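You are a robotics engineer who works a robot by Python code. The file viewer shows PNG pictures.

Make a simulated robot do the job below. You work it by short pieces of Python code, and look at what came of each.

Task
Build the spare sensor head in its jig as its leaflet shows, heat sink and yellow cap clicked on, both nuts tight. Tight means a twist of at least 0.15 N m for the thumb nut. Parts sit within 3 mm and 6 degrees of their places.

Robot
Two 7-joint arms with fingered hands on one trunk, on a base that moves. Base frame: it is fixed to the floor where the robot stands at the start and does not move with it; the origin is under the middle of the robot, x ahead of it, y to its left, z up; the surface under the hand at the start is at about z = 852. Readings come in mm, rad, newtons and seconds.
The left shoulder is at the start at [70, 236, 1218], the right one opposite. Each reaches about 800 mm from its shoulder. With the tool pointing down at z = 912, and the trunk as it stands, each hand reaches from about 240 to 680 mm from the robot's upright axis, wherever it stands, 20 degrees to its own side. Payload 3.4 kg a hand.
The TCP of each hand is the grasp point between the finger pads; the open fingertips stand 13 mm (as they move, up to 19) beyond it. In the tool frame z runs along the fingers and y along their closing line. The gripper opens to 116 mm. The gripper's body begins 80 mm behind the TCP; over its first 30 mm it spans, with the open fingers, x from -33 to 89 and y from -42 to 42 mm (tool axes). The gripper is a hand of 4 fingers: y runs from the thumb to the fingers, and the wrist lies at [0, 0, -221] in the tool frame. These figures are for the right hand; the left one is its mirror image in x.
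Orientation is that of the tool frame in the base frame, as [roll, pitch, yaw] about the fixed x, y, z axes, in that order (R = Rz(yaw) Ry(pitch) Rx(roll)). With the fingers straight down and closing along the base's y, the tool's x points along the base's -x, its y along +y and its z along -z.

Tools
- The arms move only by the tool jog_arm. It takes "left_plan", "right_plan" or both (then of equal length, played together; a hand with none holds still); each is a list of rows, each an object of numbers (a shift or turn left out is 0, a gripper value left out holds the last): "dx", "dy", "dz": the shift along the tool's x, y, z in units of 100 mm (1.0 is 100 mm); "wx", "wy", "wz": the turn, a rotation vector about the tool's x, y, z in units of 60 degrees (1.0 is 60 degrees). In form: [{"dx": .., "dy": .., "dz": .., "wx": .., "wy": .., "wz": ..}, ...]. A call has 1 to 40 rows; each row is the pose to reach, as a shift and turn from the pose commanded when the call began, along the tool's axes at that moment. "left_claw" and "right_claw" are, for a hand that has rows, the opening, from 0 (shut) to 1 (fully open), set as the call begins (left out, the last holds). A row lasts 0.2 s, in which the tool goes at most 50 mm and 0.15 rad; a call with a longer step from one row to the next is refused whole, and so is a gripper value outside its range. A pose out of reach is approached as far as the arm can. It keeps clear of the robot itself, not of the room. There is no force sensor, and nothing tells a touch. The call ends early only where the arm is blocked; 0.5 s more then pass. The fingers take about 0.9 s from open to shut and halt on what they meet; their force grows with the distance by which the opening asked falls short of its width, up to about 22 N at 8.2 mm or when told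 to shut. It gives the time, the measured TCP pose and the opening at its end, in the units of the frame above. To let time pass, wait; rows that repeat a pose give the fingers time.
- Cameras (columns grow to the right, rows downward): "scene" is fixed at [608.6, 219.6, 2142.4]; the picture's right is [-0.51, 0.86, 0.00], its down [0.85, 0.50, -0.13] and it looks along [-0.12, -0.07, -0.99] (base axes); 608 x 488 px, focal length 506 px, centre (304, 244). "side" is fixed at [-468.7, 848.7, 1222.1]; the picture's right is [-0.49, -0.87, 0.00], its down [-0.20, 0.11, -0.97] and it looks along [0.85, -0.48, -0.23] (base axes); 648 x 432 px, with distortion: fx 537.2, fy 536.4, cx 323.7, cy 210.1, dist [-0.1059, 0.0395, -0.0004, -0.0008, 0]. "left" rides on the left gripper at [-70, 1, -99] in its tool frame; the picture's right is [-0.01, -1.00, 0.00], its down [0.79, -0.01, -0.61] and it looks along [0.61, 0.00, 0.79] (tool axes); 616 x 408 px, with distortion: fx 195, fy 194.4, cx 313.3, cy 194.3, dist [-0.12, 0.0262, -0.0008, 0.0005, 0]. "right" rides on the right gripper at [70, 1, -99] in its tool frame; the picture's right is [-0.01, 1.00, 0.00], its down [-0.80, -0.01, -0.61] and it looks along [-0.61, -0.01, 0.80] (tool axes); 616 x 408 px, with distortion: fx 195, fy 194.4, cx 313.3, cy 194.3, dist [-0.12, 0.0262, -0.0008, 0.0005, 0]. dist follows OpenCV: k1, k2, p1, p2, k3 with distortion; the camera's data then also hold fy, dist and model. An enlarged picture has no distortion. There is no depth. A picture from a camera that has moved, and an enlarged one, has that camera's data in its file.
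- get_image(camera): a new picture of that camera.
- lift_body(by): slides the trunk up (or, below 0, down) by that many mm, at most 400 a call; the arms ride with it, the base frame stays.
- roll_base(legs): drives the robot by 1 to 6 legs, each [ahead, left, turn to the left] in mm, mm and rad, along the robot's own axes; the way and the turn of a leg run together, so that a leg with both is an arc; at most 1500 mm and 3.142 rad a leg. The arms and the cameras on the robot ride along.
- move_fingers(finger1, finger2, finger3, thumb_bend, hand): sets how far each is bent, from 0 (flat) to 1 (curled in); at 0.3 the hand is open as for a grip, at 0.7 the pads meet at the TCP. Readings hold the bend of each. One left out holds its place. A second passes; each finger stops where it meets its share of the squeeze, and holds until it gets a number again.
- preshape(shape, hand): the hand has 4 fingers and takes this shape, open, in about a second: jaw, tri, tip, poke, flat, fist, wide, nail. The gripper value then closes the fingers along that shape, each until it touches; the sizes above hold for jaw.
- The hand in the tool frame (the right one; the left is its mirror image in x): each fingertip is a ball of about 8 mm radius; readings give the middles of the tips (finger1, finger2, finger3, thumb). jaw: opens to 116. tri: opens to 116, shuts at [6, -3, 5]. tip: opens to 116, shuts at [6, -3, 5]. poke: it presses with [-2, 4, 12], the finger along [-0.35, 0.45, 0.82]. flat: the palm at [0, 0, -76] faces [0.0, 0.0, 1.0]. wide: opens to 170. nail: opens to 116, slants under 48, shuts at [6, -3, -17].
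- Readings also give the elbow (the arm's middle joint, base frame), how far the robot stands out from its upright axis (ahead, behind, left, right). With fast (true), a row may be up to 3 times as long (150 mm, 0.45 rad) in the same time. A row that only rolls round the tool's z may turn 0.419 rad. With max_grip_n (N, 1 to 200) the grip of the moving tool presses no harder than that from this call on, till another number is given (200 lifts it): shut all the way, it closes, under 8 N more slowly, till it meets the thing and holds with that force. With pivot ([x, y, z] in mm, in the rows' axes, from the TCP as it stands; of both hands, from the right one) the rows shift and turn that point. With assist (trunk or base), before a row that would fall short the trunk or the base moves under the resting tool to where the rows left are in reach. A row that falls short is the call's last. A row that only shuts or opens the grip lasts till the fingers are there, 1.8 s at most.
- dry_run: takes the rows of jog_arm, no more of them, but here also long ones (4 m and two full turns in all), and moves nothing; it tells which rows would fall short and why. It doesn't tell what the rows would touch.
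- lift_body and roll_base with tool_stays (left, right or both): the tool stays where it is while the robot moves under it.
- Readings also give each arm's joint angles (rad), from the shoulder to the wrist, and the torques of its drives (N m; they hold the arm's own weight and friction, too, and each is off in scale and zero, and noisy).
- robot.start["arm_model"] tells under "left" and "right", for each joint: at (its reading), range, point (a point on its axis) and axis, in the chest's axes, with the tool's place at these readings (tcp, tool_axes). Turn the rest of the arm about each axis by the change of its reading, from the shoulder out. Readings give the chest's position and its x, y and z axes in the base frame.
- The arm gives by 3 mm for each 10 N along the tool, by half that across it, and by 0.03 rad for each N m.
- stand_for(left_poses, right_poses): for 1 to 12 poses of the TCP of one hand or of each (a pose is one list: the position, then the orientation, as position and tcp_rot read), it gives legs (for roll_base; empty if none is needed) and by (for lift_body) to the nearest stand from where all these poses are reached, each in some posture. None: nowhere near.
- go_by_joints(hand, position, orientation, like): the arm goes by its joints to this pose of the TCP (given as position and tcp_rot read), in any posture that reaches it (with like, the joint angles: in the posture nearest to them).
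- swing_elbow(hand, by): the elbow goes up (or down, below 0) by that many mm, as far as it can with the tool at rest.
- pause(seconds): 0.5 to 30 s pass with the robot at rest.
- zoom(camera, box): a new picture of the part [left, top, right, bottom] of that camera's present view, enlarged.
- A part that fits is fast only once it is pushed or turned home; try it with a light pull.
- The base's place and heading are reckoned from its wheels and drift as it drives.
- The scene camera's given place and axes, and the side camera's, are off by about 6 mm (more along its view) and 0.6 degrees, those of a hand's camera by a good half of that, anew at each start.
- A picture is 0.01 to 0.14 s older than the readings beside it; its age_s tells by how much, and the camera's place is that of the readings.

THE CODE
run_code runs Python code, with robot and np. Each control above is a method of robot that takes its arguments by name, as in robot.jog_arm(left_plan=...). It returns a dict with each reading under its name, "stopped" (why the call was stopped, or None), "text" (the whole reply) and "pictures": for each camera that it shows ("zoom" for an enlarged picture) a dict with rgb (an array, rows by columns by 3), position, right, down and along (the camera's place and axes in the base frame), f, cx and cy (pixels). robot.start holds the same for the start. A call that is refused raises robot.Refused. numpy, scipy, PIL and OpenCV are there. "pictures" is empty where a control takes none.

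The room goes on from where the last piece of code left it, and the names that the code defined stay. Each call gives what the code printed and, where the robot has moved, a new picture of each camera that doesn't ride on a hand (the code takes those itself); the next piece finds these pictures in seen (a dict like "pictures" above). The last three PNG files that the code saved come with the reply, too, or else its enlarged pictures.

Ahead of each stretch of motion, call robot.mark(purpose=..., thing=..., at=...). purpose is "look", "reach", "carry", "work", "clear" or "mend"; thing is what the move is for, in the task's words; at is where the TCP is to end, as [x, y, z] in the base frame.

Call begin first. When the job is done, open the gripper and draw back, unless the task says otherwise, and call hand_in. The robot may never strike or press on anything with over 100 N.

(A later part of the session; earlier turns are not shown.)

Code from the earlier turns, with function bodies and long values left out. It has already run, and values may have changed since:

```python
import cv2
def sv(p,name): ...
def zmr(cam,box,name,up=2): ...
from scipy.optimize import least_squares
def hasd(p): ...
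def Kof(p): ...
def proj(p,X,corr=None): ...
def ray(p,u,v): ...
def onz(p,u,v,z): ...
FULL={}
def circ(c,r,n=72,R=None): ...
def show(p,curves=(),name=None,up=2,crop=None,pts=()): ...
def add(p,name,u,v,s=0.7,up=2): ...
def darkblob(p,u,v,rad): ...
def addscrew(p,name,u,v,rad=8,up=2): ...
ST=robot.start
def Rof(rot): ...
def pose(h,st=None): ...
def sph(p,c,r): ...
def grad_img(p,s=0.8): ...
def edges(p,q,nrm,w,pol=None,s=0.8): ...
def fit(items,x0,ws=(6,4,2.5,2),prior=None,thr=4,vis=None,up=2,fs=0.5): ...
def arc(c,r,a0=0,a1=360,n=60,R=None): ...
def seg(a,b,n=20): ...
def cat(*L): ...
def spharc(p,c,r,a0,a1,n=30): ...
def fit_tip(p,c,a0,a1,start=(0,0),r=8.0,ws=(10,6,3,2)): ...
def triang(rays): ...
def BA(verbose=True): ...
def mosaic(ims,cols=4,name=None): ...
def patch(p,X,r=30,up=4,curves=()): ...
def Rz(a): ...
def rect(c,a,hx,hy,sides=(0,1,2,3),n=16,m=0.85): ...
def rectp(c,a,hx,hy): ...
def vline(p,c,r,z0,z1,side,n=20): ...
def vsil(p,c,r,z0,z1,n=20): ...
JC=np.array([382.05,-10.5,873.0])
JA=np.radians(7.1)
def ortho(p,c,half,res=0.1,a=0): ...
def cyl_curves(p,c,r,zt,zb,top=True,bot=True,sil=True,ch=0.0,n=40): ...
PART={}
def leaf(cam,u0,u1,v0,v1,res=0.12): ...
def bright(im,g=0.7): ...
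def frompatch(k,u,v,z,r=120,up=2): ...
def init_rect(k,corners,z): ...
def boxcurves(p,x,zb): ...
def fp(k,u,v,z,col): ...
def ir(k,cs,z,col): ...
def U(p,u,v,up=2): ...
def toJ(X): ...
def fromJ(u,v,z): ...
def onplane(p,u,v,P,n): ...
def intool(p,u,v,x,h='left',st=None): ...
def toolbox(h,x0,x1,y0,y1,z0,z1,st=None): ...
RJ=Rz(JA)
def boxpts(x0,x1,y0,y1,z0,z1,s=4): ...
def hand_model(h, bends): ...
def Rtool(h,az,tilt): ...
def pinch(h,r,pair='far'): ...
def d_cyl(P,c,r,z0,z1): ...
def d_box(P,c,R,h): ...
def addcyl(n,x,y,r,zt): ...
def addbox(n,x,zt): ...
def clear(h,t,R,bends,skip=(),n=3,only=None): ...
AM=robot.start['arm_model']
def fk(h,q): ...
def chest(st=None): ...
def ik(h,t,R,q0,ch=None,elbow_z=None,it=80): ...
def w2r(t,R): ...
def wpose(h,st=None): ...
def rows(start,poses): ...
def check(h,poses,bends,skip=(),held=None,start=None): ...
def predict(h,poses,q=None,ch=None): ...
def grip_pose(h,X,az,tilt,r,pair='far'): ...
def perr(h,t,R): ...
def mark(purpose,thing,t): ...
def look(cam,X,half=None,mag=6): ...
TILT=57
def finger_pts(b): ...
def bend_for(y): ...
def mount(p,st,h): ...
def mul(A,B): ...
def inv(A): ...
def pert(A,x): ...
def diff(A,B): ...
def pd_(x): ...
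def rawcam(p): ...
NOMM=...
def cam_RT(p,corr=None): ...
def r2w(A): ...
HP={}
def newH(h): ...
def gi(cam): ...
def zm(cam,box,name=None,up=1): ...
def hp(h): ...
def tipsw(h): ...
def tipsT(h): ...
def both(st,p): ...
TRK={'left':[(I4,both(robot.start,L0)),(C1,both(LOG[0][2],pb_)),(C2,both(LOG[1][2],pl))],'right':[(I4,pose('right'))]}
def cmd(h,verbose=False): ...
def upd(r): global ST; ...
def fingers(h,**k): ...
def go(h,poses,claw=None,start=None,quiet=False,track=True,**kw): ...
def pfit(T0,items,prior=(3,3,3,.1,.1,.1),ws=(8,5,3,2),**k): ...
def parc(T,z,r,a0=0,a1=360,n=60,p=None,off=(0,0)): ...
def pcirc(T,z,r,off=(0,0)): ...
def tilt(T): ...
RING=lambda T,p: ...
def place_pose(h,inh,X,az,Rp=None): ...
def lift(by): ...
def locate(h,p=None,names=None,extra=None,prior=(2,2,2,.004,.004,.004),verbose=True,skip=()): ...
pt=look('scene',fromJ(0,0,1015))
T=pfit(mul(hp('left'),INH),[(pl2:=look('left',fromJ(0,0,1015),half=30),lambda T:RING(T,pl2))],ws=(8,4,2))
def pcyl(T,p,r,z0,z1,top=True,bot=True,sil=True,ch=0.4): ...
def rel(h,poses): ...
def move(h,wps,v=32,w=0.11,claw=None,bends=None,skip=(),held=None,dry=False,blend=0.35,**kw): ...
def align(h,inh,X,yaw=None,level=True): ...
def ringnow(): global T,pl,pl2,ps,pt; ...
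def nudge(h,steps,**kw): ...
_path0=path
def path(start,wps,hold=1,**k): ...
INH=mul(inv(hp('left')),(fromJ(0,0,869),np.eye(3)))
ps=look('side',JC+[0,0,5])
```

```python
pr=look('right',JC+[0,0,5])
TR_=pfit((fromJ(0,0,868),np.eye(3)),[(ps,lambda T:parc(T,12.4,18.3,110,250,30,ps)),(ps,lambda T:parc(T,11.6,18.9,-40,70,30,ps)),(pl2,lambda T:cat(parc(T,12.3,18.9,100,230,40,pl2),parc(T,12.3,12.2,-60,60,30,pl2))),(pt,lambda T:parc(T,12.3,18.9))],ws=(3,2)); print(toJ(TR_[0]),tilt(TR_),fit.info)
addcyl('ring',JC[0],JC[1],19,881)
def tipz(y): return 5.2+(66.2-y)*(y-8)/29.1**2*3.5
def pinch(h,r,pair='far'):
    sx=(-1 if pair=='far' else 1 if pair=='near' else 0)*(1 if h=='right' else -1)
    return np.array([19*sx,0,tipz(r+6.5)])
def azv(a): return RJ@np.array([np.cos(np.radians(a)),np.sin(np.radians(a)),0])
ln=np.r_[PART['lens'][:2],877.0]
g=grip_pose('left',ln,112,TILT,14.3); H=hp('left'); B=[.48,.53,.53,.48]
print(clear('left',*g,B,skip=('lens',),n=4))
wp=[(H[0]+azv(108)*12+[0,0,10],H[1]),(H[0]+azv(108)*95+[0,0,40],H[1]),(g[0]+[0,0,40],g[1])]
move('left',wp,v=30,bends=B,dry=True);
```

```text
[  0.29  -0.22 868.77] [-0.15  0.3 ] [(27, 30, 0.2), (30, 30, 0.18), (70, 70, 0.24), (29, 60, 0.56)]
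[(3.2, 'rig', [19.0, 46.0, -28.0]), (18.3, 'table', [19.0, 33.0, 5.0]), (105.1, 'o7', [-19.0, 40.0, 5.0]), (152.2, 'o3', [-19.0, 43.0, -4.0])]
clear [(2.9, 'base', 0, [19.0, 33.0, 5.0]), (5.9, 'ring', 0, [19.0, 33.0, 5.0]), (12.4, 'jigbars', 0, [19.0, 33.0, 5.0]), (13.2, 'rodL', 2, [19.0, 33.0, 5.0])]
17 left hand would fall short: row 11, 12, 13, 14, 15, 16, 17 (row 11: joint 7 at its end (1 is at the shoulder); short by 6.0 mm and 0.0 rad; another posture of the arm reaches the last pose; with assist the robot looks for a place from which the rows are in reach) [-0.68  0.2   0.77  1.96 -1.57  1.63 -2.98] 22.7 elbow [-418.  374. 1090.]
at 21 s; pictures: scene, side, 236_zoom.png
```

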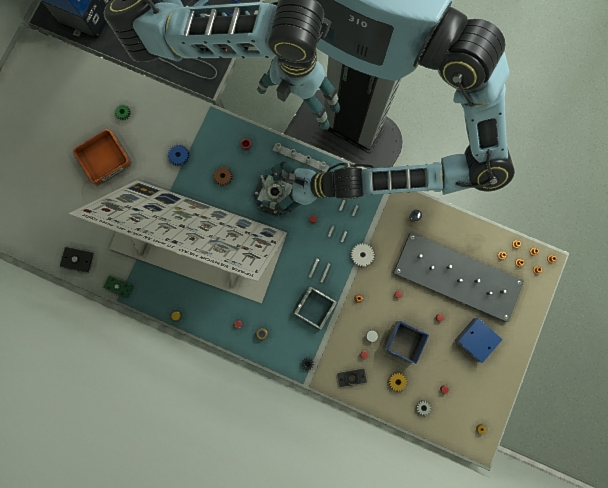

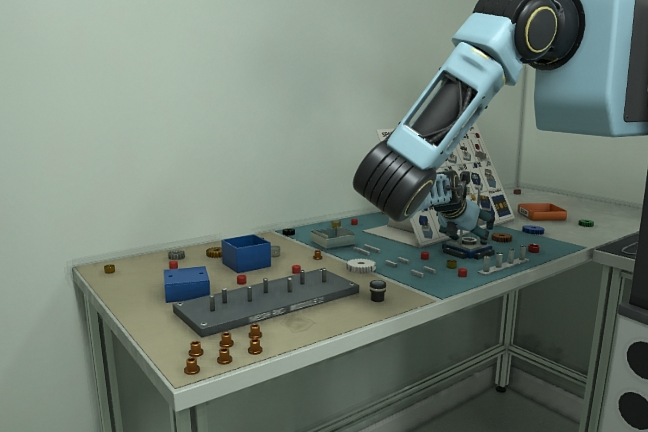

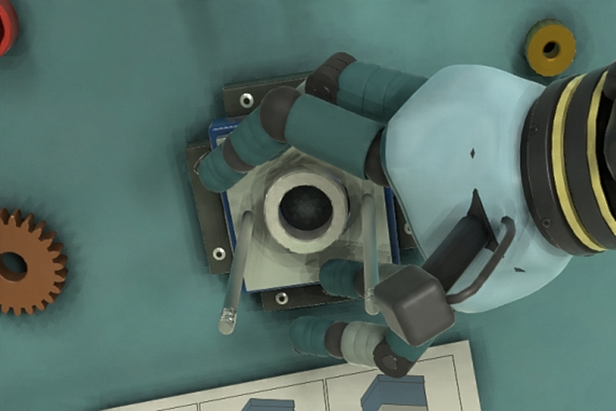

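```python
for az in (122,132,145,160):
    g=grip_pose('left',ln,az,TILT,14.3); print(az,clear('left',*g,B,skip=('lens',),n=2))
    wp=[(H[0]+azv(108)*12+[0,0,10],H[1]),(H[0]+azv(108)*95+[0,0,40],H[1]),(g[0]+[0,0,40],g[1]),g]
    move('left',wp,v=30,dry=True)
```

```text
122 [(8.2, 'rig', [-19.0, 40.0, 5.0]), (18.3, 'table', [19.0, 33.0, 5.0])]
18 every row is in reach [ 0.45  1.69 -1.77  1.91 -2.52 -0.67 -1.48] 0.0 elbow [-252.  556. 1311.]
132 [(8.3, 'rig', [-19.0, 40.0, 5.0]), (18.3, 'table', [19.0, 33.0, 5.0])]
18 every row is in reach [-1.13  0.75  0.71  1.98 -2.84 -1.02 -0.87] 467.3 elbow [-414.  501. 1209.]
145 [(9.3, 'rig', [-19.0, 40.0, 5.0]), (18.3, 'table', [19.0, 33.0, 5.0])]
18 left hand would fall short: row 14, 15, 16, 17, 18 (row 14: joint 7 at its end (1 is at the shoulder); short by 10.0 mm and 0.017 rad; another posture of the arm reaches the last pose; with assist the robot looks for a place from which the rows are in reach) [-1.13  0.64  0.66  2.16 -2.84 -0.77 -0.93] 497.5 elbow [-434.  481. 1200.]
160 [(12.8, 'rig', [-19.0, 40.0, 5.0]), (18.3, 'table', [19.0, 33.0, 5.0])]
18 left hand would fall short: row 17 (row 17: joint 7 at its end (1 is at the shoulder); short by 5.0 mm and 0.0 rad; another posture of the arm reaches the last pose; with assist the robot looks for a place from which the rows are in reach) [-1.13  0.59  0.33  2.24 -2.84 -0.17 -1.34] 425.9 elbow [-446.  465. 1190.]
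at 21 s; pictures: scene, side
```

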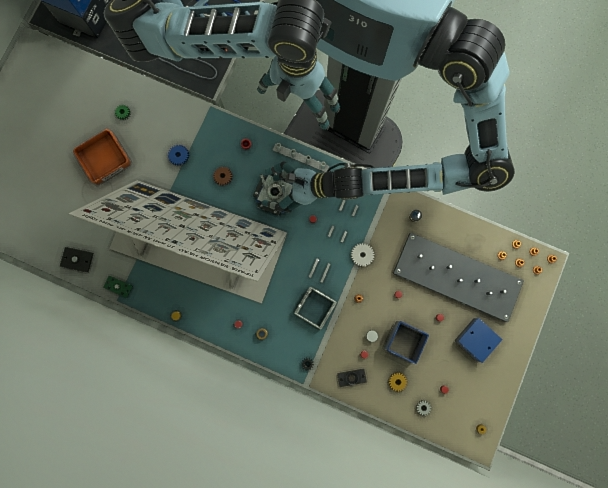

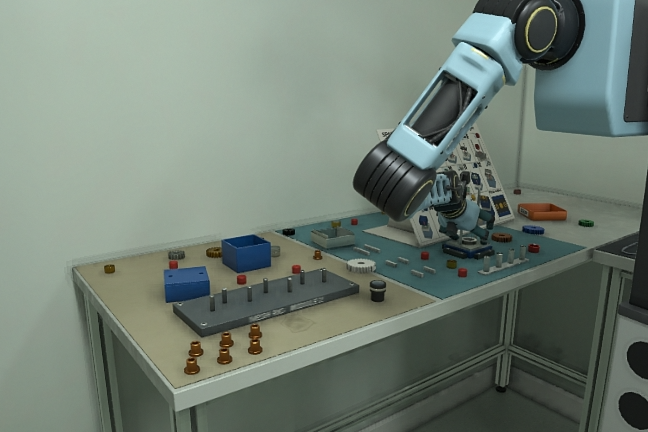

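```python
g=grip_pose('left',ln,126,TILT,14.3)
wp=[(H[0]+azv(108)*12+[0,0,10],H[1]),(H[0]+azv(108)*95+[0,0,40],H[1]),(g[0]+[0,0,38],g[1])]
move('left',wp,v=30,bends=B,dry=True)
mark('reach','lens barrel (step 3)',g[0])
move('left',wp,v=30)
pl=locate('left',look('left',[320,330,869],half=90),names=['g_fr','g_nr'],prior=(1,1,1,.002,.002,.002))
pl2=look('left',ln,half=30); x0=PART['lens']
x=fit([(pl2,lambda x:cyl_curves(pl2,x[:2],14.3,x[2],x[2]-15.5,ch=.5))],x0[:3],ws=(12,8,4,2),prior=[5,5,.5]); print(x,x-x0[:3],fit.info)
show(pl2,[circ(x,14.3),circ(x-[0,0,15.5],14.3),circ(x-[0,0,31.5],11.8)],'a.png')
ps=look('side',ln); show(ps,[sph(ps,t,8) for t in tipsw('left')]+[circ(x0[:3],14.3),circ(x0[:3]-[0,0,16],14.3),circ(x0[:3]-[0,0,31.5],11.8)],'b.png');
```

```text
clear [(2.9, 'base', 0, [19.0, 33.0, 5.0]), (5.9, 'ring', 0, [19.0, 33.0, 5.0]), (12.4, 'jigbars', 0, [19.0, 33.0, 5.0]), (13.2, 'rodL', 2, [19.0, 33.0, 5.0])]
17 every row is in reach [-0.14  1.85 -1.27  2.06 -2.23 -0.74 -1.66] 0.0 elbow [-231.  549. 1355.]
left 17 rows t=24.4 at [-83.73 353.26 934.27] err [ 0.04  1.99 -0.78] mm [-0.15  0.04 -0.25] deg grip 64.8 elbow [-220.  549. 1357.] chest 1308.5 q [-0.28  1.86 -1.15  2.07 -2.18 -0.77 -1.7 ]
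locate left [('g_fr', 0.1)] shift [-0.08  1.78 -0.09] mm [0.01 0.   0.03] deg
[252.78 331.86 882.18] [ 0.63 -0.4  -1.33] [(68, 96, 0.44)]
at 24 s; pictures: scene, side, a.png, b.png
```

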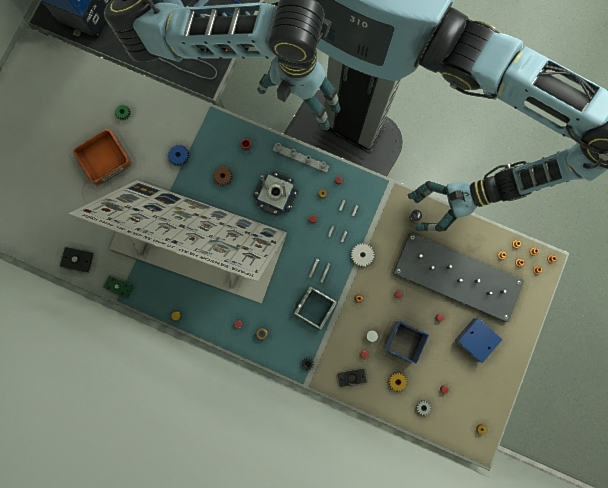

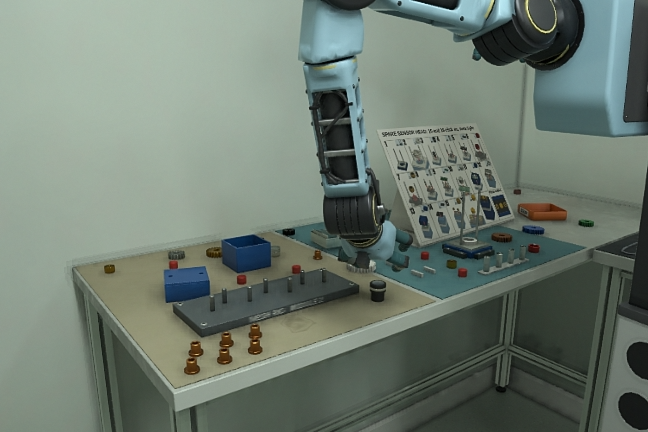

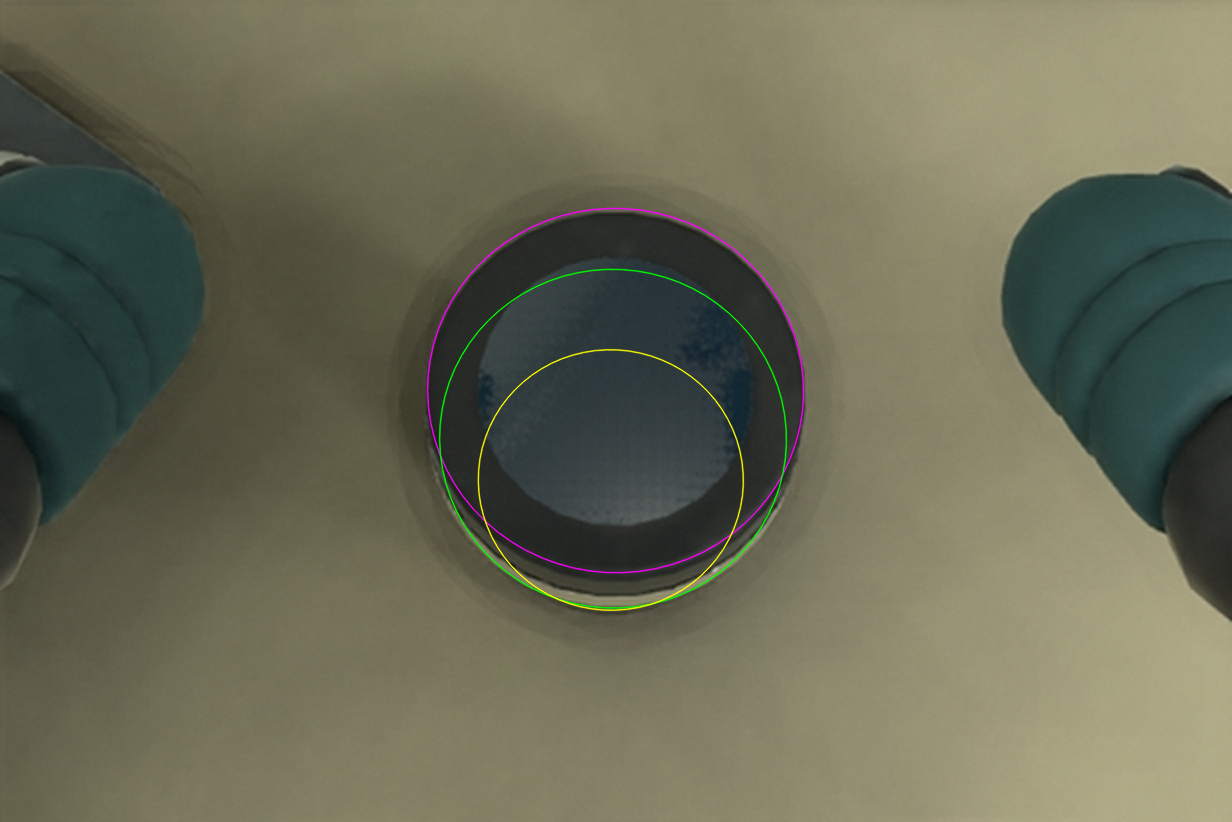

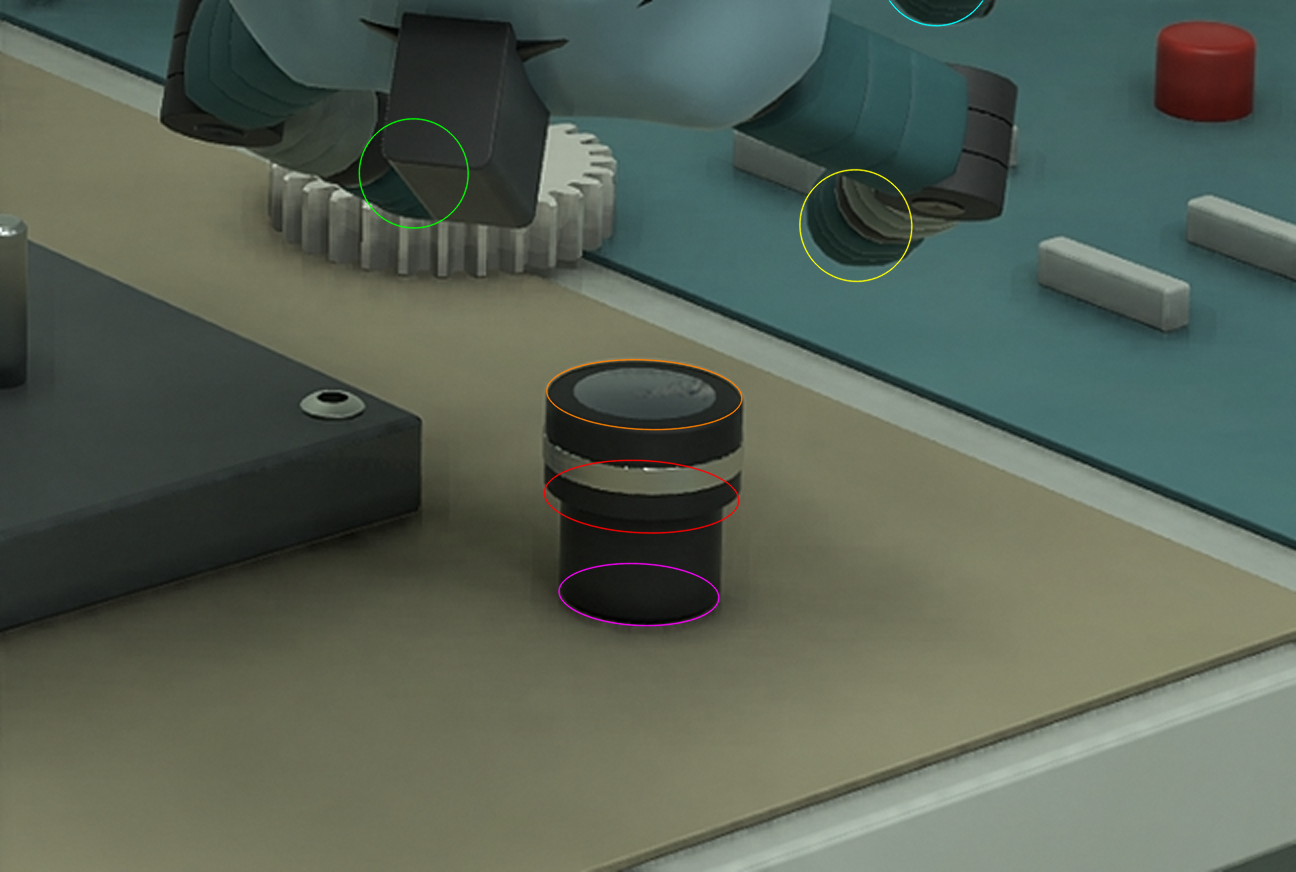

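```python
print(ST['left_fingertips'],ST['left_bend'])
BIAS={'left':np.array([0.2,1.6,0.0]),'right':np.array([0.5,0,0.2])}
def newH(h):
    p=robot.get_image(camera=h)['pictures'][h]; p['cam']=h
    A=r2w(pose(h)); B=r2w(mul(rawcam(p),inv(NOMM[h]))); A=(A[0]+BIAS[h],A[1]); B=(B[0]+BIAS[h],B[1]); T=pert(A,diff(B,A)/2)
    HP[h]={'T':T,'A':A,'B':B}; p['H']=HP[h]; FULL[h]=p; return p
for h in TRK: TRK[h]=[(C,(T[0]+BIAS[h],T[1])) for C,T in TRK[h]]
tw=tipsw('left')
for i,rg_ in ((2,(70,190)),(3,(50,130))):
    cc,xx=fit_tip(ps,tw[i],*rg_,start=(0.5,-1.5 if i==2 else 0),ws=(6,3,2)); print(i,cc-tw[i],fit.info)
pl3=look('left',tw[1:3].mean(0),half=40); t,R=hp('left')
for i,rg_ in ((1,(260,380)),(2,(160,280))):
    cc,xx=fit_tip(pl3,tw[i],*rg_,ws=(8,4,2)); print(i,R.T@(cc-t),fit.info)
g=grip_pose('left',np.r_[x[:2],876.0],126,TILT,14.3)
move('left',[g],v=14)
pl2=look('left',ln,half=38)
x=fit([(pl2,lambda x:cat(arc([x[0],x[1],x[2]-.3],14.1,n=60)))],x,ws=(12,8,4,2),prior=[5,5,.3]); t,R=hp('left'); print(x,fit.info,'in tool',R.T@(np.r_[x[:2],876]-t),pinch('left',14.3))
ps=look('side',ln)
mosaic([show(pl2,[circ(x,14.3)]+[sph(pl2,t,8) for t in tipsw('left')],up=1),show(ps,[sph(ps,t,8) for t in tipsw('left')],up=1)],2,'a.png');
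```

```text
[[-18.9, 40.2, 4.7], [19.3, 32.9, 5.2], [20.1, -32.8, 5.5], [-18.8, -39.7, 4.9]] [0.48, 0.53, 0.53, 0.48]
2 [-0.   -1.08  1.88] [(30, 30, 0.44)]
3 [-0.52 -0.73  0.13] [(28, 30, 0.39)]
1 [18.46 32.62  6.  ] [(26, 30, 0.3)]
2 [ 18.96 -33.27   6.33] [(30, 30, 0.38)]
left 7 rows t=26.3 at [-82.75 351.23 896.81] err [0.42 0.11 0.44] mm [0.15 0.19 0.03] deg grip 64.8 elbow [-230.  551. 1317.] chest 1308.5 q [-0.29  1.71 -1.12  1.96 -2.22 -0.71 -1.7 ]
[250.58 333.62 890.25] [(38, 60, 0.51)] in tool [21.96 -0.36  4.46] [19.   0.   7.6]
at 26 s; pictures: scene, side, a.png
```

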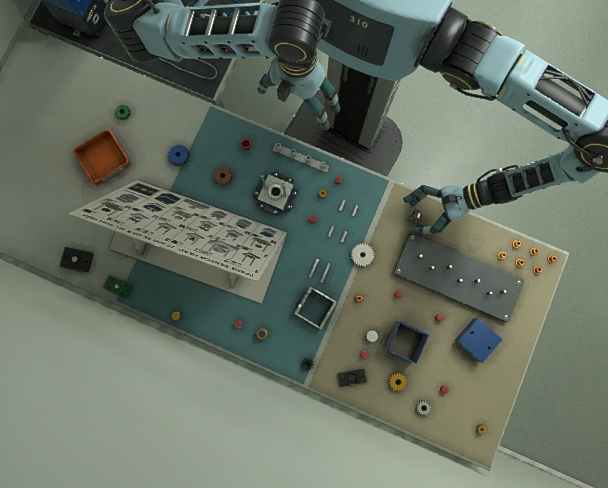

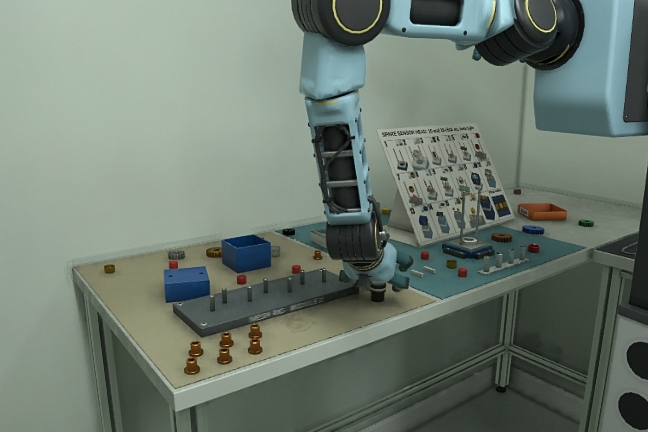

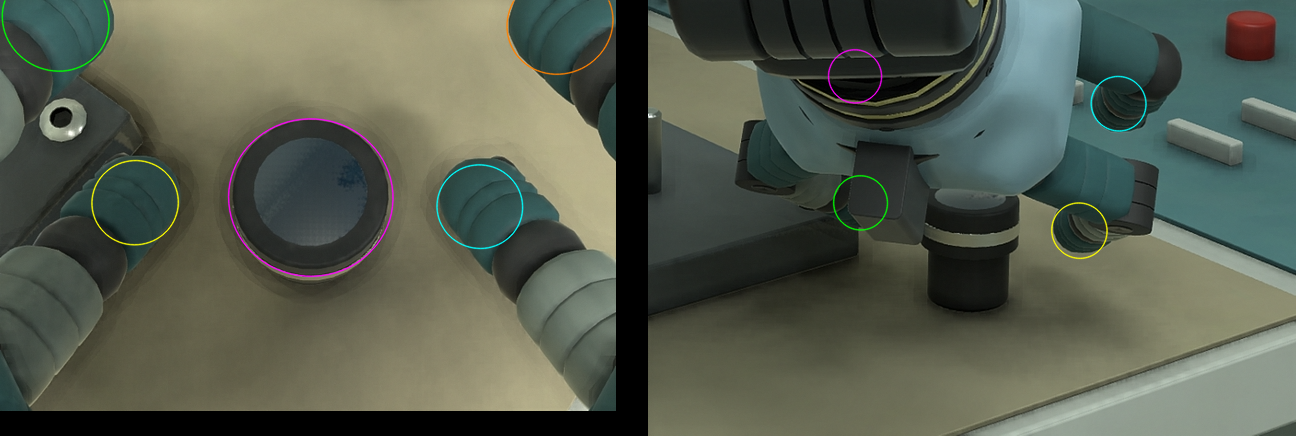

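```python
def fit(items,x0,ws=(6,4,2.5,2),prior=None,thr=4,fs=0.5):
    x=np.array(x0,float); x0=x.copy()
    for w in ws:
        data=[]
        for it in items:
            p,fn=it[0],it[1]; pol=it[2] if len(it)>2 else None
            P,T=fn(x); q=proj(p,P); tg=proj(p,P+0.05*T)-q; tg/=np.linalg.norm(tg,axis=1,keepdims=True)+1e-12
            nrm=np.stack([tg[:,1],-tg[:,0]],1)
            if pol is not None: nrm*=np.sign(((q-q.mean(0))*nrm).sum(1))[:,None]
            off,st=edges(p,q,nrm,w,pol)
            wt=np.clip(st/(3*thr),0,1)*(st>thr)
            data.append((p,fn,q+off[:,None]*nrm,nrm,wt))
        c=max(fs,w/5)
        def res(x):
            r=np.concatenate([((proj(p,fn(x)[0])-e)*n).sum(1)*wt for p,fn,e,n,wt in data])
            r=np.sign(r)*c*np.sqrt(np.log1p((r/c)**2))
            return r if prior is None else np.r_[r,(x-x0)/np.array(prior,float)]
        x=least_squares(res,x,x_scale='jac').x
    info=[]
    for p,fn,e,n,wt in data:
        r=((proj(p,fn(x)[0])-e)*n).sum(1); g=(wt>0)&(np.abs(r)<1)
        info.append((int(g.sum()),len(r),round(float(np.sqrt((r[g]**2).mean())) if g.any() else -1,2)))
    fit.data=data; fit.info=info
    return x
T0=(np.array([252.6,332.0,852.]),np.eye(3))
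x=fit([(pl2,lambda x:cat(parc(pert(T0,[x[0],x[1],0,0,0,0]),31.1,x[2],80,280,40,pl2),parc(pert(T0,[x[0],x[1],0,0,0,0]),31.6,x[3])))],[0,0,14.1,10.2],ws=(6,4,2)); print(x,fit.info)
c=T0[0]+[x[0],x[1],24]; t,R=hp('left'); mid=t+R@[19,0,5.2]; print('axis - free tips mid (forward, lateral, tips z)',(c-mid)@-azv(126),(c-mid)@azv(36),mid[2])
LENSR=x[2:]
fingers('left',finger2=0.7,finger3=0.7)
pl2=look('left',ln,half=30); ps=look('side',ln)
def LENS(T,p):
    if p['cam']=='side': return cat(pcyl(T,p,14.25,17.5,31.5,bot=False),pcyl(T,p,11.9,0,15,top=False))
    return cat(parc(T,31.1,LENSR[0],110,250,30,p),parc(T,31.6,LENSR[1]))
T=pfit((T0[0]+[x[0],x[1],0],np.eye(3)),[(pl2,lambda T:LENS(T,pl2)),(ps,lambda T:LENS(T,ps))],ws=(8,4,2)); print(T[0],tilt(T),fit.info)
INH=mul(inv(hp('left')),T); print('pinch in part',T[1].T@(tipsw('left')[1:3].mean(0)-T[0]))
mosaic([show(p,[pcirc(T,31.1,14.2),pcirc(T,31.6,LENSR[1]),pcirc(T,0.4,11.9)],up=1) for p in (pl2,ps)],2,'a.png');
```

```text
[-0.07 -0.45 14.3  10.41] [(99, 100, 0.22)]
axis - free tips mid (forward, lateral, tips z) 0.5983663780556528 -0.358570612910525 878.0736871561348
t 27.3 bend [0.48, 0.61, 0.61, 0.48] tips [[-18.9, 40.2, 4.7], [18.9, 20.2, 6.7], [19.1, -20.0, 7.9], [-18.8, -39.7, 4.9]] w 64.8
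[253.14 331.28 851.49] [-1.14  0.05] [(85, 90, 0.31), (54, 92, 0.3)]
pinch in part [ 1.09 -0.27 25.72]
at 27 s; pictures: scene, side, a.png
```

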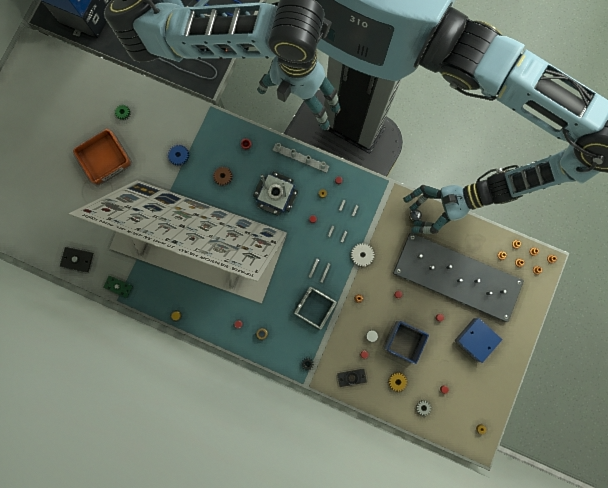

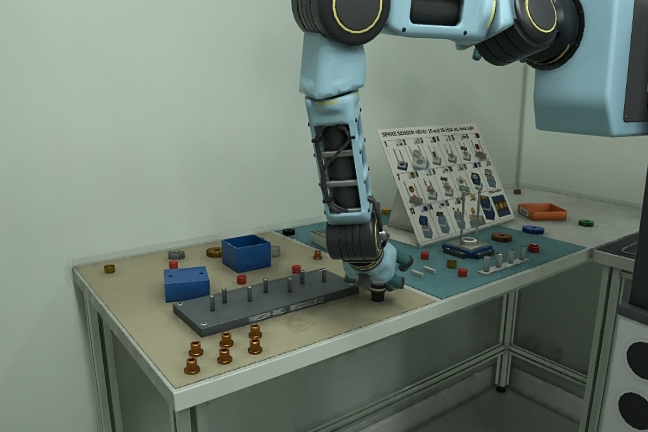

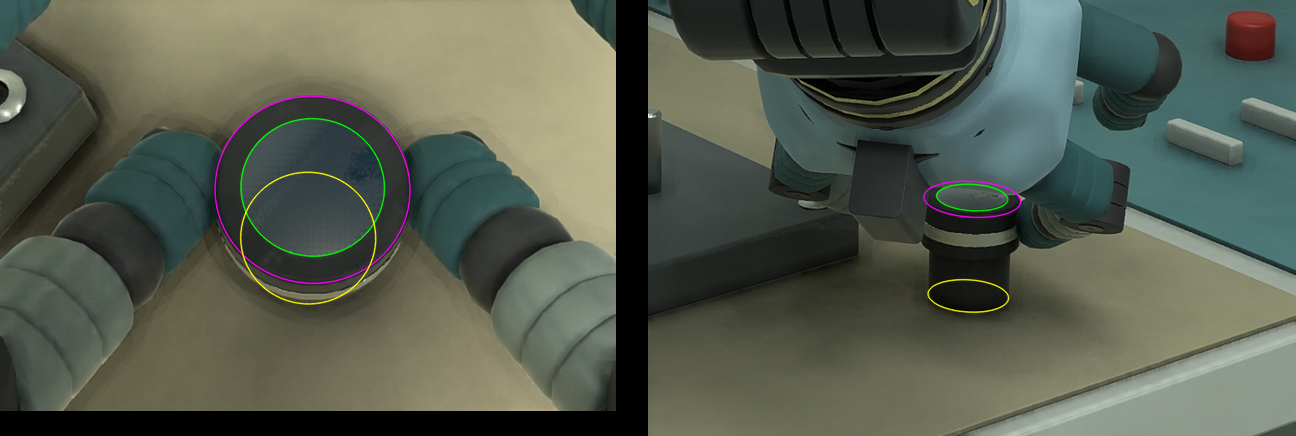

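```python
H=hp('left'); INH=mul(inv(H),(np.array([253.0,331.4,851.8]),np.eye(3)))
def turned(h,inh,X,daz):
    R=Rz(np.radians(daz))@hp(h)[1]; return np.array(X,float)-R@inh[0],R
heldL=INH[0]+np.r_[circ([0,0,0],12,12),circ([0,0,18],14.5,12),circ([0,0,31],14.5,12)]@INH[1].T
B=[.48,.615,.615,.48]
w1=(H[0]+[0,0,70],H[1]); w2=turned('left',INH,fromJ(-25,110,1012),-14); w3=turned('left',INH,fromJ(0,0,1010),-18); w4=turned('left',INH,fromJ(0,0,869),-18)
move('left',[w1,w2,w3,w4],v=34,bends=B,held=heldL,skip=('lens','ring','base','table','jigbars'),dry=True,blend=0.2);
```

```text
clear [(8.4, 'held:rodL', 15), (10.4, 'held:rodR', 16), (10.9, 'rig', 0, [-19.0, 40.0, 5.0]), (12.3, 'rodL', 19, [-33.0, 10.0, -77.0])]
22 left hand would fall short: row 9, 10, 11, 12, 13, 16, 17, 18, 19, 20, 21, 22 (row 9: joint 4 at its end (1 is at the shoulder); short by 9.0 mm and 0.0 rad; another posture of the arm reaches the last pose; with assist the robot looks for a place from which the rows are in reach) [-1.13  2.55  0.47  2.13 -0.84 -0.73 -2.35] 248.1 elbow [ -41.  397. 1385.]
at 27 s; pictures: scene, side
```

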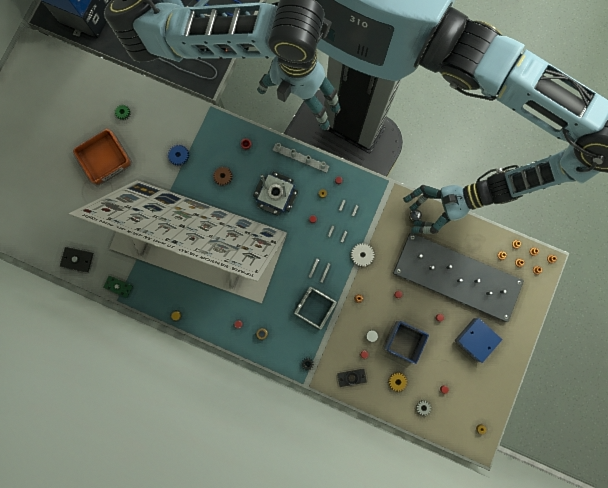

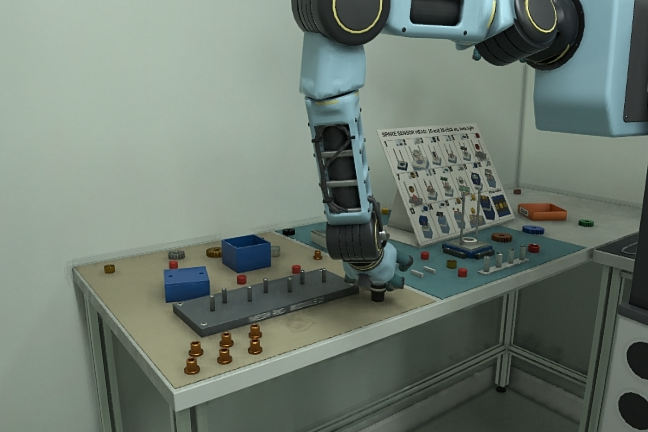

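```python
def dry(h,wps,v=34,w=0.11,blend=0.25):
    pp=path(hp(h),wps,v=v,w=w,blend=blend); q,C=rel(h,pp); return len(pp),robot.dry_run(**{h+'_plan':rows(C,q)})['text'].split('\n')[0][:260]
w3=turned('left',INH,fromJ(0,0,1006),-18)
for nm,mids in dict(A=[((-86,356,900),0),((10,200,930),-8),((5,80,1008),-18)],B=[((-86,356,895),0),((-29,110,905),-18),((-15,70,1008),-18)],C=[((-86,356,905),0),((30,260,930),10),((20,90,1008),0)],D=[((-86,356,900),0),((0,280,930),-25),((10,90,1008),-25)]).items():
    wp=[turned('left',INH,fromJ(*X),a) for X,a in mids]+[w3,w4]; print(nm,dry('left',wp))
def swivel(h,T,q0=None,ch=None):
    """postures over the elbow's height, with the least room to a joint's end"""
    lo,hi=np.array(AM[h]['range']).T; out=[]; c=(ch or chest())[0]
    for seed in ([.3,.7,-.8,2,-2,.8,-1.5],[0,1.7,-1.1,2,-2.2,-.7,-1.7],[.3,.7,-.8,2,.8,-.8,1.3],[.5,1.5,-1,2,1,.8,1.4]):
        for dz in (-220,-150,-80,0,60):
            q,e,pts=ik(h,*w2r(*T),q0 if q0 is not None else seed,ch,elbow_z=c[2]+dz,it=60)
            if e<1: out.append((dz,q.round(2).tolist(),round(float(np.minimum(q-lo,hi-q).min()),2)))
    return out
for o in swivel('left',w4): print(o)
```

```text
A (22, 'left hand would fall short: row 16, 17, 18, 19, 20, 21, 22 (row 16: joint 1, 2 at its end (1 is at the shoulder); short by 15.0 mm and 0.0 rad; another posture of the arm reaches the last pose; with assist the robot looks for a place from which the rows are in')
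B (23, 'every row is in reach')
C (23, 'left hand would fall short: row 17, 18, 19, 20, 21, 22, 23 (row 17: joint 1, 2 at its end (1 is at the shoulder); short by 16.0 mm and 0.017 rad; another posture of the arm reaches the last pose; with assist the robot looks for a place from which the rows are ')
D (23, 'left hand would fall short: row 17, 18, 19, 20, 21, 22, 23 (row 17: joint 1, 2 at its end (1 is at the shoulder); short by 16.0 mm and 0.017 rad; another posture of the arm reaches the last pose; with assist the robot looks for a place from which the rows are ')
(-220, [0.16, 0.69, -0.94, 1.96, -2.34, 0.51, -1.91], 0.53)
(-220, [0.16, 0.69, -0.94, 1.96, -2.34, 0.51, -1.91], 0.53)
(-220, [0.16, 0.69, -0.94, 1.96, 0.8, -0.51, 1.23], 0.55)
(-150, [0.76, 0.82, -1.63, 1.96, 0.23, -0.28, 2.2], 0.55)
(-220, [0.16, 0.69, -0.94, 1.96, 0.8, -0.51, 1.23], 0.55)
(-150, [0.76, 0.82, -1.63, 1.96, 0.23, -0.28, 2.2], 0.55)
(-80, [1.28, 0.67, -2.23, 1.96, 2.51, 0.37, 0.25], 0.34)
at 27 s; pictures: scene, side
```

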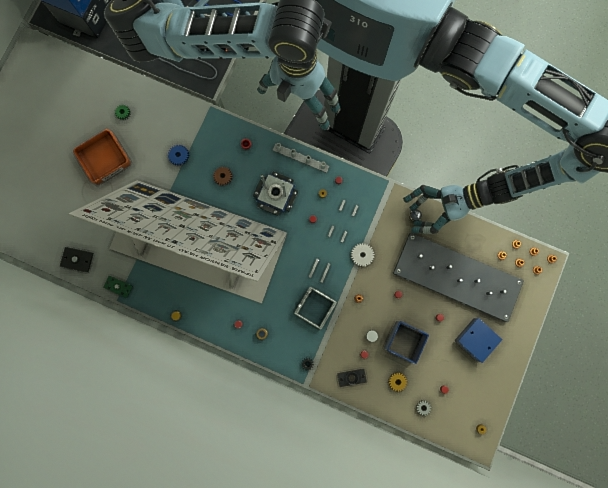

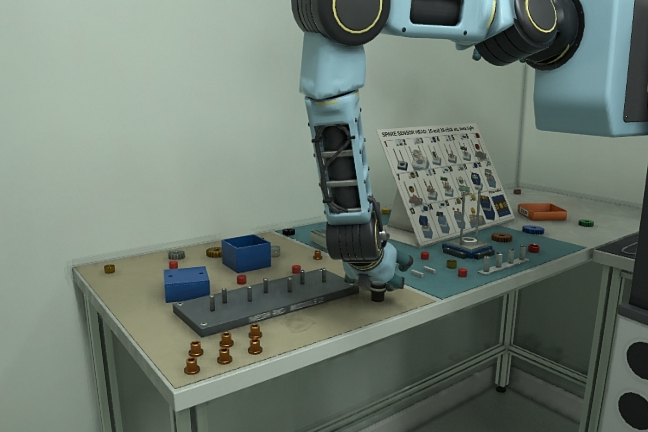

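```python
wp=[turned('left',INH,fromJ(*X),a) for X,a in [((-86,356,895),0),((-29,110,905),-18),((-15,70,1008),-18)]]+[w3]
move('left',wp,v=34,bends=B,held=heldL,skip=('lens','table'),dry=True,blend=0.25)
mark('carry','lens barrel (step 3)',w4[0])
move('left',wp,v=34,blend=0.25)
def measure(h,model,inh,cams=('side','scene'),draw=None,name='a.png',half=30,loc=True,ws=(5,3,2),zc=10,prior=(2,2,2,.05,.05,.05),locpic=None):
    if loc: locate(h,locpic or look(h,fromJ(0,0,865),half=66))
    T=mul(hp(h),inh); c=T[0]+T[1][:,2]*zc; P=[look(h,c,half=half)]
    for k in cams:
        if k in('left','right'): locate(k,verbose=False)
        P.append(look(k,c))
    T=pfit(T,[(p,lambda T,p=p:model(T,p)) for p in P],ws=ws,prior=prior); info=fit.info; D=fit.data
    print('part at',toJ(T[0]),'tilt',tilt(T),'yaw %.2f'%np.degrees(np.arctan2(T[1][1,0],T[1][0,0])-JA),info)
    if name: mosaic([show(p,draw(T) if draw else [],up=1,pts=d[2]) if p['cam']==h else patch(p,c,r=102,up=2,curves=draw(T) if draw else []) for p,d in zip(P,D)],2,name)
    measure.P=P
    return T,mul(inv(hp(h)),T)
def LENS(T,p):
    if p['cam']=='side': return cat(pcyl(T,p,14.25,17.5,31.5,bot=False),pcyl(T,p,11.9,0,15,top=False))
    if p['cam']=='left': return cat(parc(T,31.1,LENSR[0],110,250,30,p),parc(T,31.6,LENSR[1]))
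    return parc(T,31.6,LENSR[1])
dL=lambda T:[pcirc(T,31.1,14.2),pcirc(T,31.6,LENSR[1]),pcirc(T,0.4,11.9)]
T,INH=measure('left',LENS,INH,cams=('side','scene','right'),draw=dL,zc=20)
```

```text
clear [(10.5, 'held:rodL', 16), (10.8, 'rig', 0, [-19.0, 40.0, 5.0]), (16.3, 'held:rodR', 17), (30.0, 'held:rig', 0)]
19 every row is in reach [ 1.06  0.96 -1.58  2.32 -2.53  0.53 -1.04] 0.0 elbow [ -98.  469. 1220.]
left 19 rows t=31.5 at [   1.44   -6.4  1052.27] err [ 0.27 -1.6   1.38] mm [-0.14 -0.05 -0.11] deg grip 64.8 elbow [-116.  468. 1186.] chest 1307.6 q [ 0.81  0.93 -1.33  2.33 -2.46  0.62 -1.21]
locate left [('jf_l', 0.1), ('jf_r', 1.3), ('jl_f', 0.1), ('jl_n', 0.3), ('jn_l', 0.2), ('jn_r', 0.3)] shift [-0.42  0.16  0.28] mm [-0.   -0.01  0.13] deg
part at [   0.03   -2.49 1006.43] tilt [-1.87  2.22] yaw -25.09 [(85, 90, 0.47), (84, 92, 0.55), (59, 60, 0.35), (48, 60, 0.62)]
at 31 s; pictures: scene, side, a.png
```

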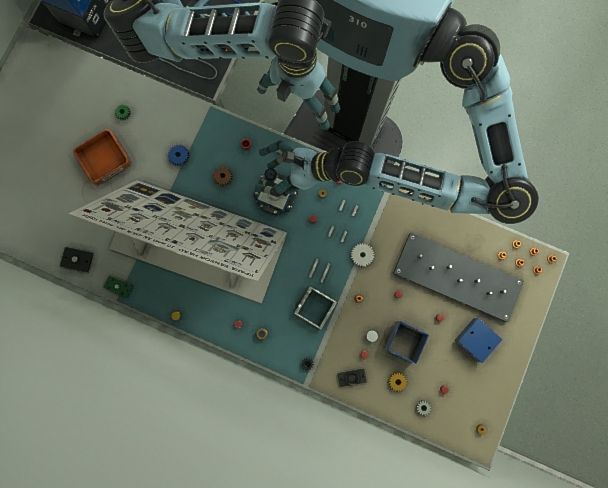

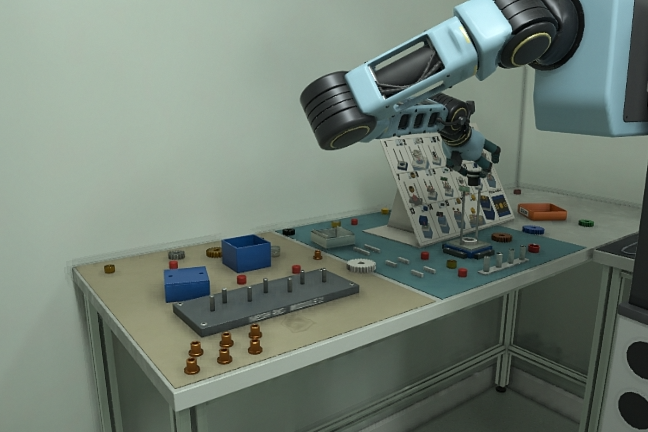

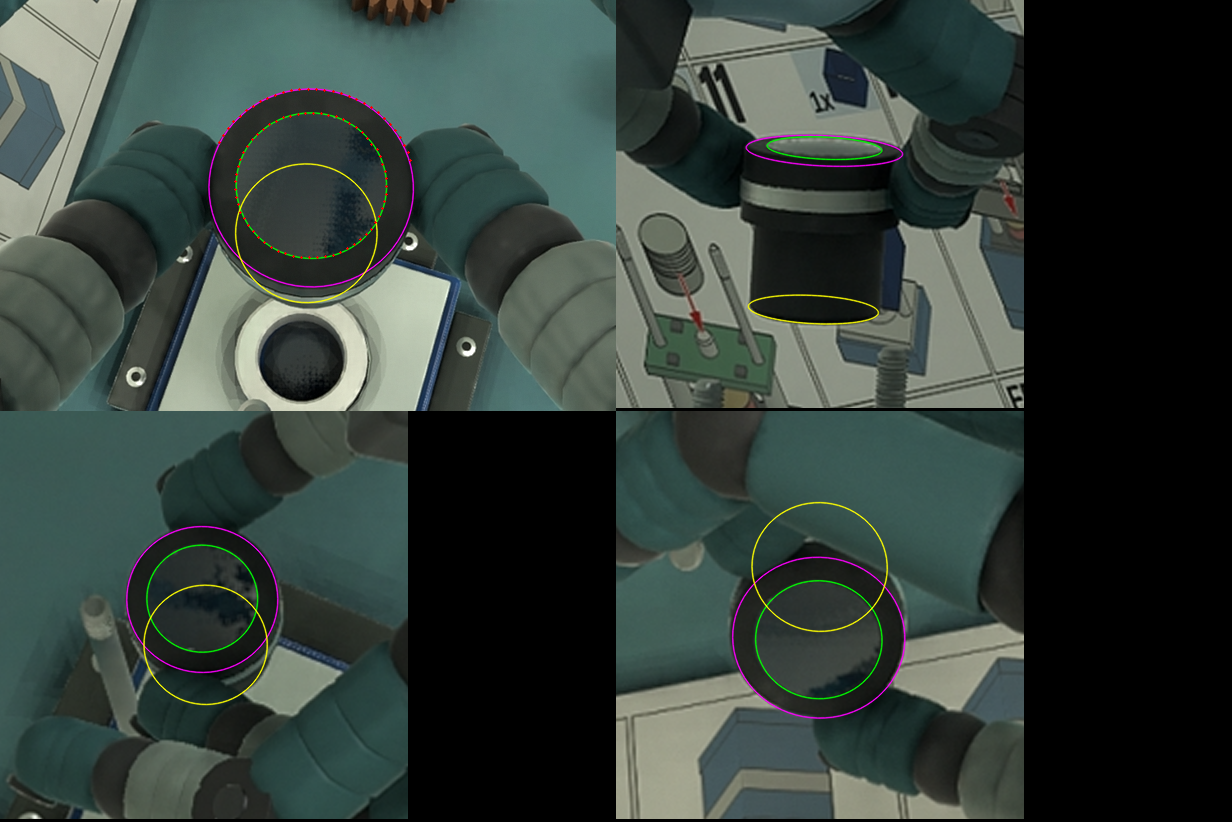

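```python
def intoolview(p,ref,R=None):
    """warp picture p into the pixel frame of ref (same hand camera)"""
    A=np.array([[p['f']/ref['f'],0,p['cx']-ref['cx']*p['f']/ref['f']],[0,p['f']/ref['f'],p['cy']-ref['cy']*p['f']/ref['f']]])
    return cv2.warpAffine(p['rgb'],A,ref['rgb'].shape[1::-1],flags=cv2.INTER_CUBIC|cv2.WARP_INVERSE_MAP)
pn=measure.P[0]
a_=pl2['rgb'][70:330,180:440]; b_=intoolview(pn,pl2)[70:330,180:440]
m=mosaic([cv2.resize(bright(i,.5),None,fx=2.5,fy=2.5,interpolation=cv2.INTER_CUBIC) for i in (a_,b_)],2,'a.png')
for im in (pl2['rgb'],intoolview(pn,pl2)):
    g=im[:,308:318].astype(float).mean((1,2)); d=np.gradient(g); 
    from scipy.signal import find_peaks
    pk=find_peaks(np.abs(d),height=1.2)[0]; print([(int(i),round(d[i],1)) for i in pk if 80<i<320])
```

```text
[(82, np.float64(-5.3)), (95, np.float64(-26.8)), (98, np.float64(2.7)), (118, np.float64(10.0)), (127, np.float64(-1.2)), (133, np.float64(-1.8)), (140, np.float64(-1.3)), (217, np.float64(1.5)), (223, np.float64(1.3)), (230, np.float64(1.6)), (236, np.float64(1.9)), (242, np.float64(2.6)), (249, np.float64(2.6)), (255, np.float64(-14.6)), (259, np.float64(-2.5)), (278, np.float64(2.3)), (281, np.float64(-2.8)), (285, np.float64(11.2)), (291, np.float64(-7.2)), (293, np.float64(40.8)), (299, np.float64(-27.3)), (303, np.float64(-7.4)), (308, np.float64(2.1)), (310, np.float64(2.5)), (313, np.float64(1.5)), (318, np.float64(3.3))]
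[(97, np.float64(-31.3)), (119, np.float64(8.6)), (122, np.float64(-1.7)), (242, np.float64(-1.4)), (245, np.float64(1.8)), (248, np.float64(-1.6)), (250, np.float64(2.1)), (257, np.float64(-14.4)), (286, np.float64(13.2)), (295, np.float64(46.6)), (300, np.float64(-32.1)), (305, np.float64(58.6)), (311, np.float64(-33.0)), (318, np.float64(-14.4))]
at 31 s; pictures: a.png
```

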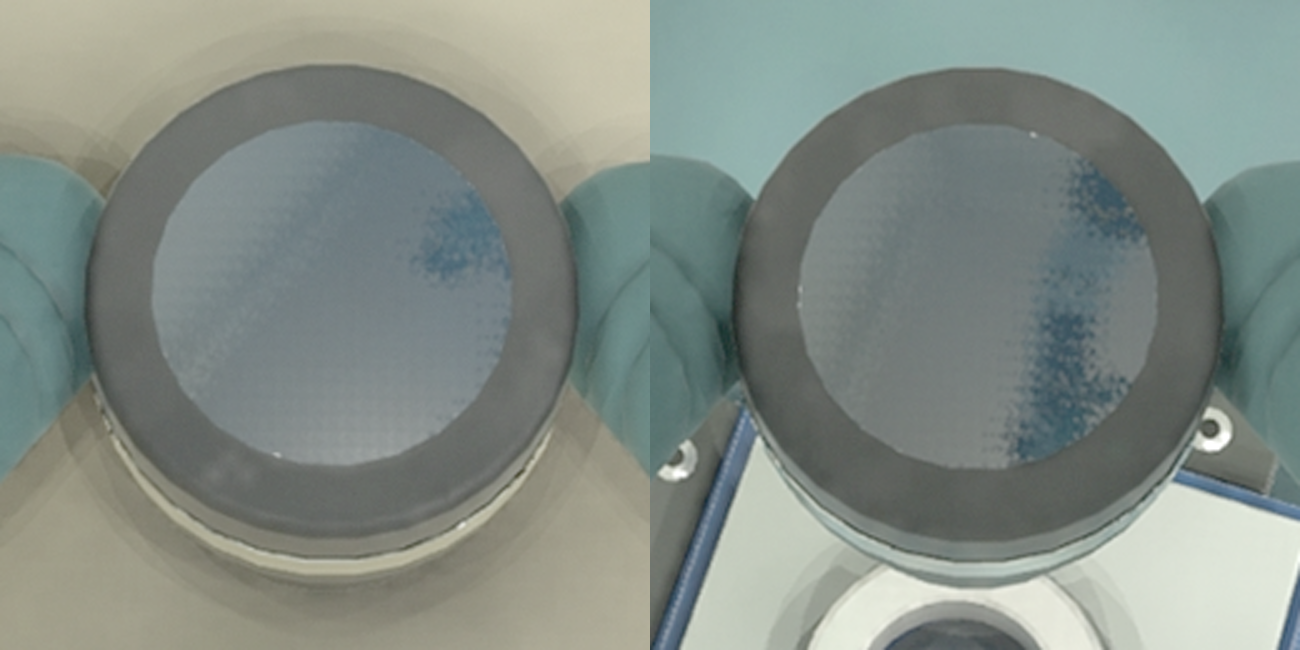

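```python
INH=mul(inv(pl2['H']['T']),(np.array([253.0,331.4,851.8]),np.eye(3)))
T,INH=measure('left',LENS,INH,cams=('side',),name=None,zc=20,loc=False,prior=(2,2,2,.003,.003,.003))
RC=np.array([0.25,-0.2])
wp=[align('left',INH,fromJ(*RC,997)),align('left',INH,fromJ(*RC,885.5))]
move('left',wp,v=22,bends=B,held=heldL,skip=('lens','ring'),dry=True)
move('left',wp,v=22)
T,INH=measure('left',LENS,INH,cams=('side',),draw=lambda T:dL(T)+[circ(fromJ(*RC,880.6),12.2)],zc=20,prior=(2,2,2,.003,.003,.003))
```

```text
part at [  -0.93   -1.27 1007.1 ] tilt [-0.12  0.36] yaw -25.11 [(86, 90, 0.32), (58, 92, 0.45)]
clear [(9.9, 'held:rodR', 3), (10.8, 'held:rodL', 2), (12.5, 'rodL', 8, [-33.0, 10.0, -77.0]), (12.6, 'held:base', 8)]
10 every row is in reach [ 0.62  0.83 -1.43  2.01 -2.64  0.36 -1.29] 0.0 elbow [-136.  450. 1143.]
left 10 rows t=33.7 at [  2.41  -4.79 929.94] err [-0.13 -0.29  0.07] mm [ 0.11 -0.14 -0.06] deg grip 64.8 elbow [-141.  451. 1137.] chest 1307.8 q [ 0.56  0.82 -1.38  2.02 -2.62  0.38 -1.34]
locate left [('jf_r', 0.3), ('jl_f', 0.2), ('jl_n', 0.2), ('jn_l', 0.2), ('jr_f', 0.2), ('jr_n', 0.3)] shift [ 0.71  0.05 -0.14] mm [ 0.08 -0.02  0.1 ] deg
part at [  1.19   0.56 884.39] tilt [-0.17 -0.24] yaw -25.14 [(81, 90, 0.27), (59, 92, 0.48)]
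at 34 s; pictures: scene, side, a.png
```

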